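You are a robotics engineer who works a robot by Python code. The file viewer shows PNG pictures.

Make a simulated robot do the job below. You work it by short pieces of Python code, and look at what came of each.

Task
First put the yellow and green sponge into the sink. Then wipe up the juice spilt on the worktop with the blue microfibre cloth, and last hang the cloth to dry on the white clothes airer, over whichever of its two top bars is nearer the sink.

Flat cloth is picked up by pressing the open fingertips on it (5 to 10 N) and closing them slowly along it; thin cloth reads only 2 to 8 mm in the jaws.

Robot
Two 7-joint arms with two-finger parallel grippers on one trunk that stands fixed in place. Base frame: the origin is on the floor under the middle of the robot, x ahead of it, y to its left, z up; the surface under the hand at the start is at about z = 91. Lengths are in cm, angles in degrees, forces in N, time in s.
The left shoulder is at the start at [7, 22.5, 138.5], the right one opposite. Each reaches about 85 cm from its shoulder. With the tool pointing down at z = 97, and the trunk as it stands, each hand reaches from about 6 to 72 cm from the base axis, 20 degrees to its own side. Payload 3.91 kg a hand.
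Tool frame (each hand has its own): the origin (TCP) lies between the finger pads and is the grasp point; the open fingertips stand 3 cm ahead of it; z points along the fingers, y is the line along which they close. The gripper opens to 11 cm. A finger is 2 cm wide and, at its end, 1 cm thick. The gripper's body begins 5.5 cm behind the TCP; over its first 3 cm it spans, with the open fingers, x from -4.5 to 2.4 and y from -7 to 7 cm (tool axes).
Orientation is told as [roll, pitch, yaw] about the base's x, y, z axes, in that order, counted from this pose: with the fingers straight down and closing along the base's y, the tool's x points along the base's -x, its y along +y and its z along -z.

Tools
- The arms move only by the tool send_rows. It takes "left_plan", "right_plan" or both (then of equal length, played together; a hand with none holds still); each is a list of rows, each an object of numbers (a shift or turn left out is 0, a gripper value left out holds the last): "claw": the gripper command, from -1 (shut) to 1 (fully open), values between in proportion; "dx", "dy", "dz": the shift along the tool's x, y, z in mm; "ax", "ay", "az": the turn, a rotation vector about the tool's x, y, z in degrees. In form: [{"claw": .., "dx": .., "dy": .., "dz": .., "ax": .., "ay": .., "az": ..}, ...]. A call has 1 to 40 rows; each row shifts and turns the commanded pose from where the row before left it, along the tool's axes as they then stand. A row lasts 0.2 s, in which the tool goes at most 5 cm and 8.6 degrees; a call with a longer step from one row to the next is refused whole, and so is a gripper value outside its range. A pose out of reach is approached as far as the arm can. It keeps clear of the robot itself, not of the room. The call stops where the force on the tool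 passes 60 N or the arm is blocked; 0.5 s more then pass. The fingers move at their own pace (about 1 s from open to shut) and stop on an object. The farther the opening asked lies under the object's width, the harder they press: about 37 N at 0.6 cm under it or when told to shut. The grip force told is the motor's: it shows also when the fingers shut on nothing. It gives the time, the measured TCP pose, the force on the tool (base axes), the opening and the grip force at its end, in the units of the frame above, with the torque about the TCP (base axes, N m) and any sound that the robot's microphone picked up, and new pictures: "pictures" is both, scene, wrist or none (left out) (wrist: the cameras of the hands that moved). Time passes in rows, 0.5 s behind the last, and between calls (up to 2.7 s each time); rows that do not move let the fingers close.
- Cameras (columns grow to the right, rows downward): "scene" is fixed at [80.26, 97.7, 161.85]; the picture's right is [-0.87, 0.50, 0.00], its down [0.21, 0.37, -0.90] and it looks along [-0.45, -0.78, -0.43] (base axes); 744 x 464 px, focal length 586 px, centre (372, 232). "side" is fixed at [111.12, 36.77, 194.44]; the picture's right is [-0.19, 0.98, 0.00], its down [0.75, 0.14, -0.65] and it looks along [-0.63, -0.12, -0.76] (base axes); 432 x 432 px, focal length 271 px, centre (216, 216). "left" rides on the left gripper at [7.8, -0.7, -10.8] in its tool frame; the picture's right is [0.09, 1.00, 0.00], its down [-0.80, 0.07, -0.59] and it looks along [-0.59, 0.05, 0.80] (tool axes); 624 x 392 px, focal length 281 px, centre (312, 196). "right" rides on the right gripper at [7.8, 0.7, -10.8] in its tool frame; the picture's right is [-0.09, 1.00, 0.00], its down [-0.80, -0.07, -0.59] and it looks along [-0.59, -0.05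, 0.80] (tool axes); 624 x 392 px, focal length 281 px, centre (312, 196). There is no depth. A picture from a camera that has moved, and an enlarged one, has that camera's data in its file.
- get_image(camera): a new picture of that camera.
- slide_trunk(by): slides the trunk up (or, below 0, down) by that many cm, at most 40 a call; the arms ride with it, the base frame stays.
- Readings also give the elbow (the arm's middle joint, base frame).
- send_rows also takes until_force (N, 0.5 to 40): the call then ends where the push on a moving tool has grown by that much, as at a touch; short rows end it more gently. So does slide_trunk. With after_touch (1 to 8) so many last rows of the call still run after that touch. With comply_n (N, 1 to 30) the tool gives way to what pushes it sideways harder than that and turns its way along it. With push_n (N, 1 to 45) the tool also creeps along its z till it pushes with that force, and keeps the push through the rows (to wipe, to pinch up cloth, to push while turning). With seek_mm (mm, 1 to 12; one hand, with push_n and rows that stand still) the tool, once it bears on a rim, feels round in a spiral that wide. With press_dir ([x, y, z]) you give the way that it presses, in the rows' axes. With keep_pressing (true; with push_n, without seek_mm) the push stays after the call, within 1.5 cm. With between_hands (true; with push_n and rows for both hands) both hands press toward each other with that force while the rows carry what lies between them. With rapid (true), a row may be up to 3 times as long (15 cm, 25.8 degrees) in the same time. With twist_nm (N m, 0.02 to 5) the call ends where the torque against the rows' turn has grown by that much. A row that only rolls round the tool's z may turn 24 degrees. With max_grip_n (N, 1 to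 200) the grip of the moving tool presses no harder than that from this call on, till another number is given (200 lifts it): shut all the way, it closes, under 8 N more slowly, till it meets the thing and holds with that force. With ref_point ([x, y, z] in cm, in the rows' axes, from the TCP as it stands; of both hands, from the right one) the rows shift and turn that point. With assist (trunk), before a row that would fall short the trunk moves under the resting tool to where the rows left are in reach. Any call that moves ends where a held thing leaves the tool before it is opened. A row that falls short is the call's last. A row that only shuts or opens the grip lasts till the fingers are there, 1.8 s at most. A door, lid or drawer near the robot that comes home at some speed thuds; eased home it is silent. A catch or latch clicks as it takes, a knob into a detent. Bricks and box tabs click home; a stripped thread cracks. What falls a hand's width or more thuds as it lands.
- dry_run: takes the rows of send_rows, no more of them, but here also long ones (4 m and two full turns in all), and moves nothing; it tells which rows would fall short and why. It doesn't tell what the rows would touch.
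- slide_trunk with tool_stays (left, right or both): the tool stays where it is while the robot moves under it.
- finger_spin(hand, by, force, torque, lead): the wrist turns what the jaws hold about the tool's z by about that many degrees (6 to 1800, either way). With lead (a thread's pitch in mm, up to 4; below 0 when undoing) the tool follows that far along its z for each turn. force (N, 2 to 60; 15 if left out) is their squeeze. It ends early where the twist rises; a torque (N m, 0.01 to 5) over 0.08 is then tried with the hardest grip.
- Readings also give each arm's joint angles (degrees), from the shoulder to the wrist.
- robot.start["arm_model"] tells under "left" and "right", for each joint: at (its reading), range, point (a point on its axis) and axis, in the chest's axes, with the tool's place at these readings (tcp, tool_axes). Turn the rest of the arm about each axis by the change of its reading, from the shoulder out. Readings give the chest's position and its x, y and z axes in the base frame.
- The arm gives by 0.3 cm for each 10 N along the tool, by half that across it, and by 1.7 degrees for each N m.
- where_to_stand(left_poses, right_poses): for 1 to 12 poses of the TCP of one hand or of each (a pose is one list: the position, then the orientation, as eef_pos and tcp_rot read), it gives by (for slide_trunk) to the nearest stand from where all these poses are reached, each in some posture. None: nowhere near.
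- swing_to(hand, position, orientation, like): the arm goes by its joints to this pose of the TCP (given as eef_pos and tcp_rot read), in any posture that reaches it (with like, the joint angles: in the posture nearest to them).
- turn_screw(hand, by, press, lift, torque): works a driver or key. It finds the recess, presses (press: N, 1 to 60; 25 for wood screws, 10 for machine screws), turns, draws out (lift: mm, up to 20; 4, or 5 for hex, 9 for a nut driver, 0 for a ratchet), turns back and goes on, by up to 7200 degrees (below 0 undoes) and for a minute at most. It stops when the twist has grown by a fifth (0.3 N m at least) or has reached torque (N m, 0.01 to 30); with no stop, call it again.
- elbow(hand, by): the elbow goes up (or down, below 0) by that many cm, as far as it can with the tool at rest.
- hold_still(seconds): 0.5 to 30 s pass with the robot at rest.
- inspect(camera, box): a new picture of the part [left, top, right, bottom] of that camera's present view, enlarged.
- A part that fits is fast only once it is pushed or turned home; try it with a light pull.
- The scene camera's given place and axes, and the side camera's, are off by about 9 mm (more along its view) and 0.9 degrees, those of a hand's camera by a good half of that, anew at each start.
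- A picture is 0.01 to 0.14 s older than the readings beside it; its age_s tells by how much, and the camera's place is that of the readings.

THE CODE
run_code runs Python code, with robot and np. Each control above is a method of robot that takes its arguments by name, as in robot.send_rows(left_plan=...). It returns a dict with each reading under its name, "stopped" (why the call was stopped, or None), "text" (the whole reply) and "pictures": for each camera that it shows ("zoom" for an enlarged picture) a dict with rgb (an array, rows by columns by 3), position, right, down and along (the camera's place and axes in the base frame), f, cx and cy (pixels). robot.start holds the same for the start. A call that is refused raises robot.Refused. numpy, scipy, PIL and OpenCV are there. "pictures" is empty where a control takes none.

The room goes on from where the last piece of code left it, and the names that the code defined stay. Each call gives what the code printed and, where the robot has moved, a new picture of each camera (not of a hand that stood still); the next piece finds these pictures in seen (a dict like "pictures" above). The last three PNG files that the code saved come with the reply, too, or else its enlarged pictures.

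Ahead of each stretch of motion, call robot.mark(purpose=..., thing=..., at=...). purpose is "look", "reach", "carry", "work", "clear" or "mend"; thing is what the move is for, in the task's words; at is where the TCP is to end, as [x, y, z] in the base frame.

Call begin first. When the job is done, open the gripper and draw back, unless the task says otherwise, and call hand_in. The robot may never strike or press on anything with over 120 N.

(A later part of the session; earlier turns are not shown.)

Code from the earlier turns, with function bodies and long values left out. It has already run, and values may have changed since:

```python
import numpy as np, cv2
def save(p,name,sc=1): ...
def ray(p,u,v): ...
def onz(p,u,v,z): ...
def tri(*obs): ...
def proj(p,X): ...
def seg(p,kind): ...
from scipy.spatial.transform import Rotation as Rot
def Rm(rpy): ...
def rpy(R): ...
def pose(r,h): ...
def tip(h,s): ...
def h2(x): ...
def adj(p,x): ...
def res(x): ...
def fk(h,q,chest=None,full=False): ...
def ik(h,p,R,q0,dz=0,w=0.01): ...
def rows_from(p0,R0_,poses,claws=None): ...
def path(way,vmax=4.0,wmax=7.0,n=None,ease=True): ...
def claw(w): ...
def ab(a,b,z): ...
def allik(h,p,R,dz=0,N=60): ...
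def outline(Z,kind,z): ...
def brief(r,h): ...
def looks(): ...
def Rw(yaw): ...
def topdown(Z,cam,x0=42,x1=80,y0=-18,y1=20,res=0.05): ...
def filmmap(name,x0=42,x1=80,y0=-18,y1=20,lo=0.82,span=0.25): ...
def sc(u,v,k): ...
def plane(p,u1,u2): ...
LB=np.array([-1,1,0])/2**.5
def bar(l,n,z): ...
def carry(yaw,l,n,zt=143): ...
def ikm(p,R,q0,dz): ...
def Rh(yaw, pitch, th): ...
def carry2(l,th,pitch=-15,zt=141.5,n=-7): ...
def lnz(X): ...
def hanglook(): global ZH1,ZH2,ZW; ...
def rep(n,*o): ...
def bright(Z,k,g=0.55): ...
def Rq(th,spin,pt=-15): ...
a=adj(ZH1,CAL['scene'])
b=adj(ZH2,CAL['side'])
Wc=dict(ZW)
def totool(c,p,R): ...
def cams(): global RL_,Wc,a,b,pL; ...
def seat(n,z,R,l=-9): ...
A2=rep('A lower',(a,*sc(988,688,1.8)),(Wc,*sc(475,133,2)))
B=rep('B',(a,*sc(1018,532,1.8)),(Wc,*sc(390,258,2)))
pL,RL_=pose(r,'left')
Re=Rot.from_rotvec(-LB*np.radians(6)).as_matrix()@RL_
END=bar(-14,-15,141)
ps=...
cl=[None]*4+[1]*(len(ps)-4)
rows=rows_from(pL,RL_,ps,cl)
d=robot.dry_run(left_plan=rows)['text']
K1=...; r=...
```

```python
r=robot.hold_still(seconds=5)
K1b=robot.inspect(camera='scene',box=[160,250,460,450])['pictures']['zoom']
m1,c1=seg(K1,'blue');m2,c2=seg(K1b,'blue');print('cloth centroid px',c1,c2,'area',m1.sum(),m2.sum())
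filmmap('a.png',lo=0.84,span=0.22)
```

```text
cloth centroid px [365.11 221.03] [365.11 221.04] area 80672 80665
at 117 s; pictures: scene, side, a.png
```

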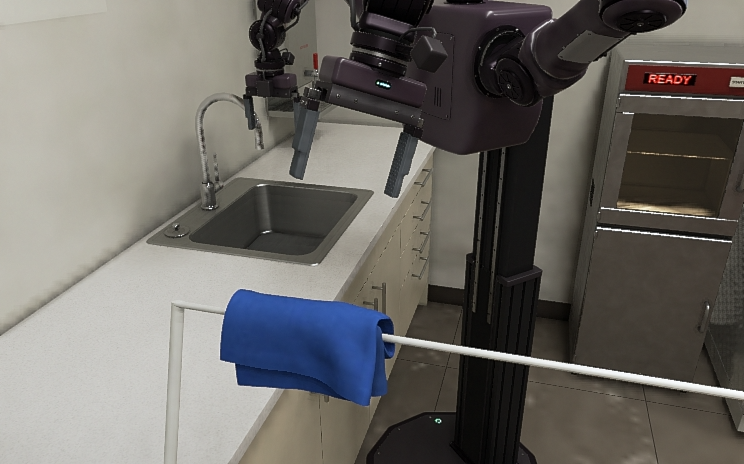

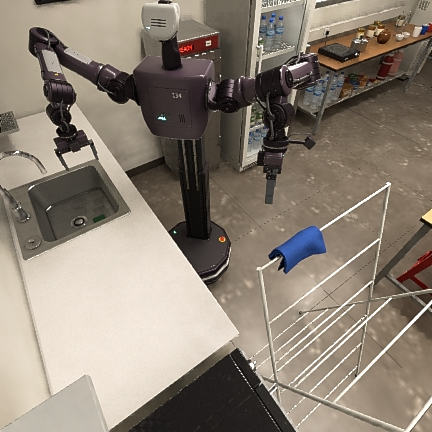

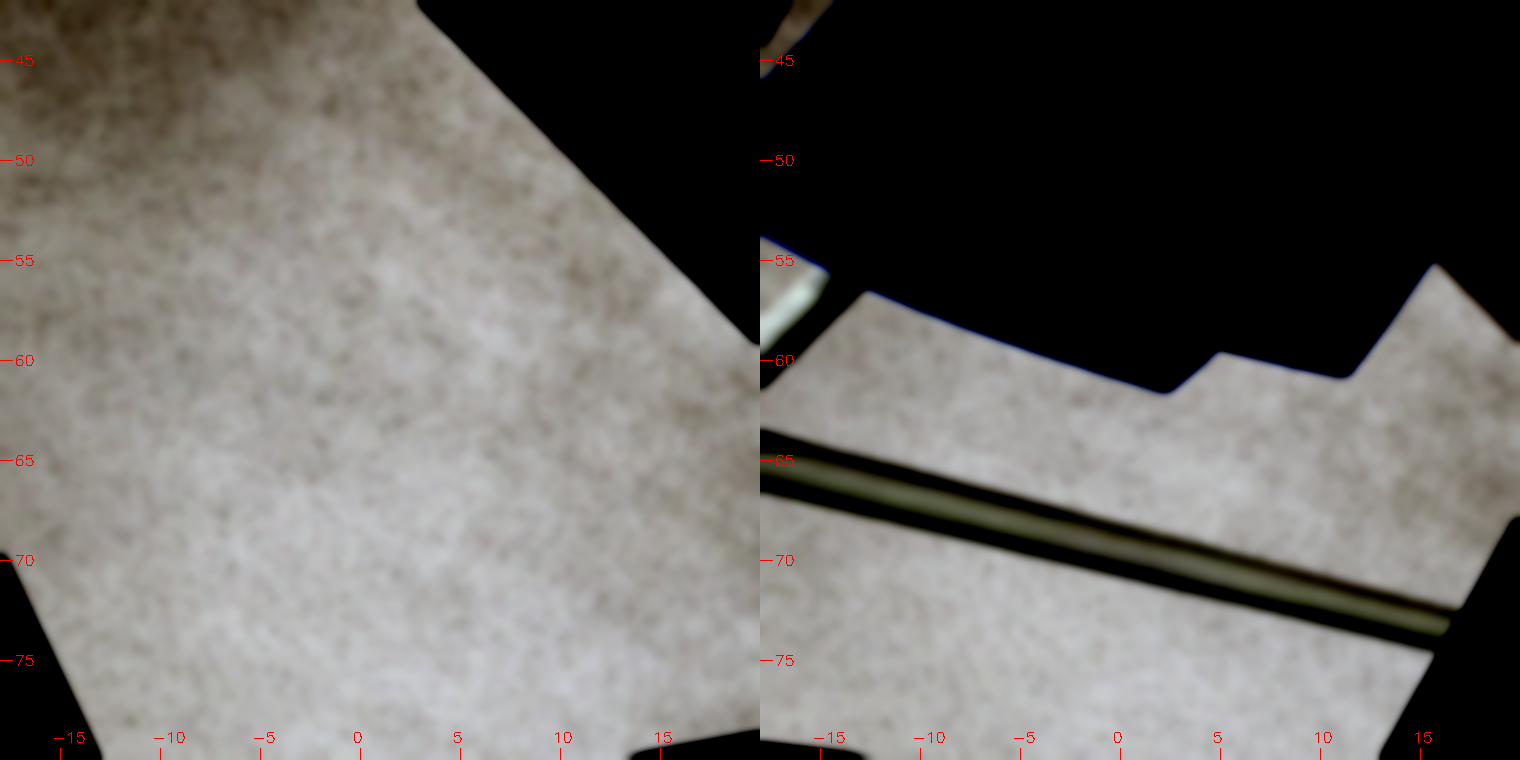

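Request:
hand_in()

```text
Handed in.
```

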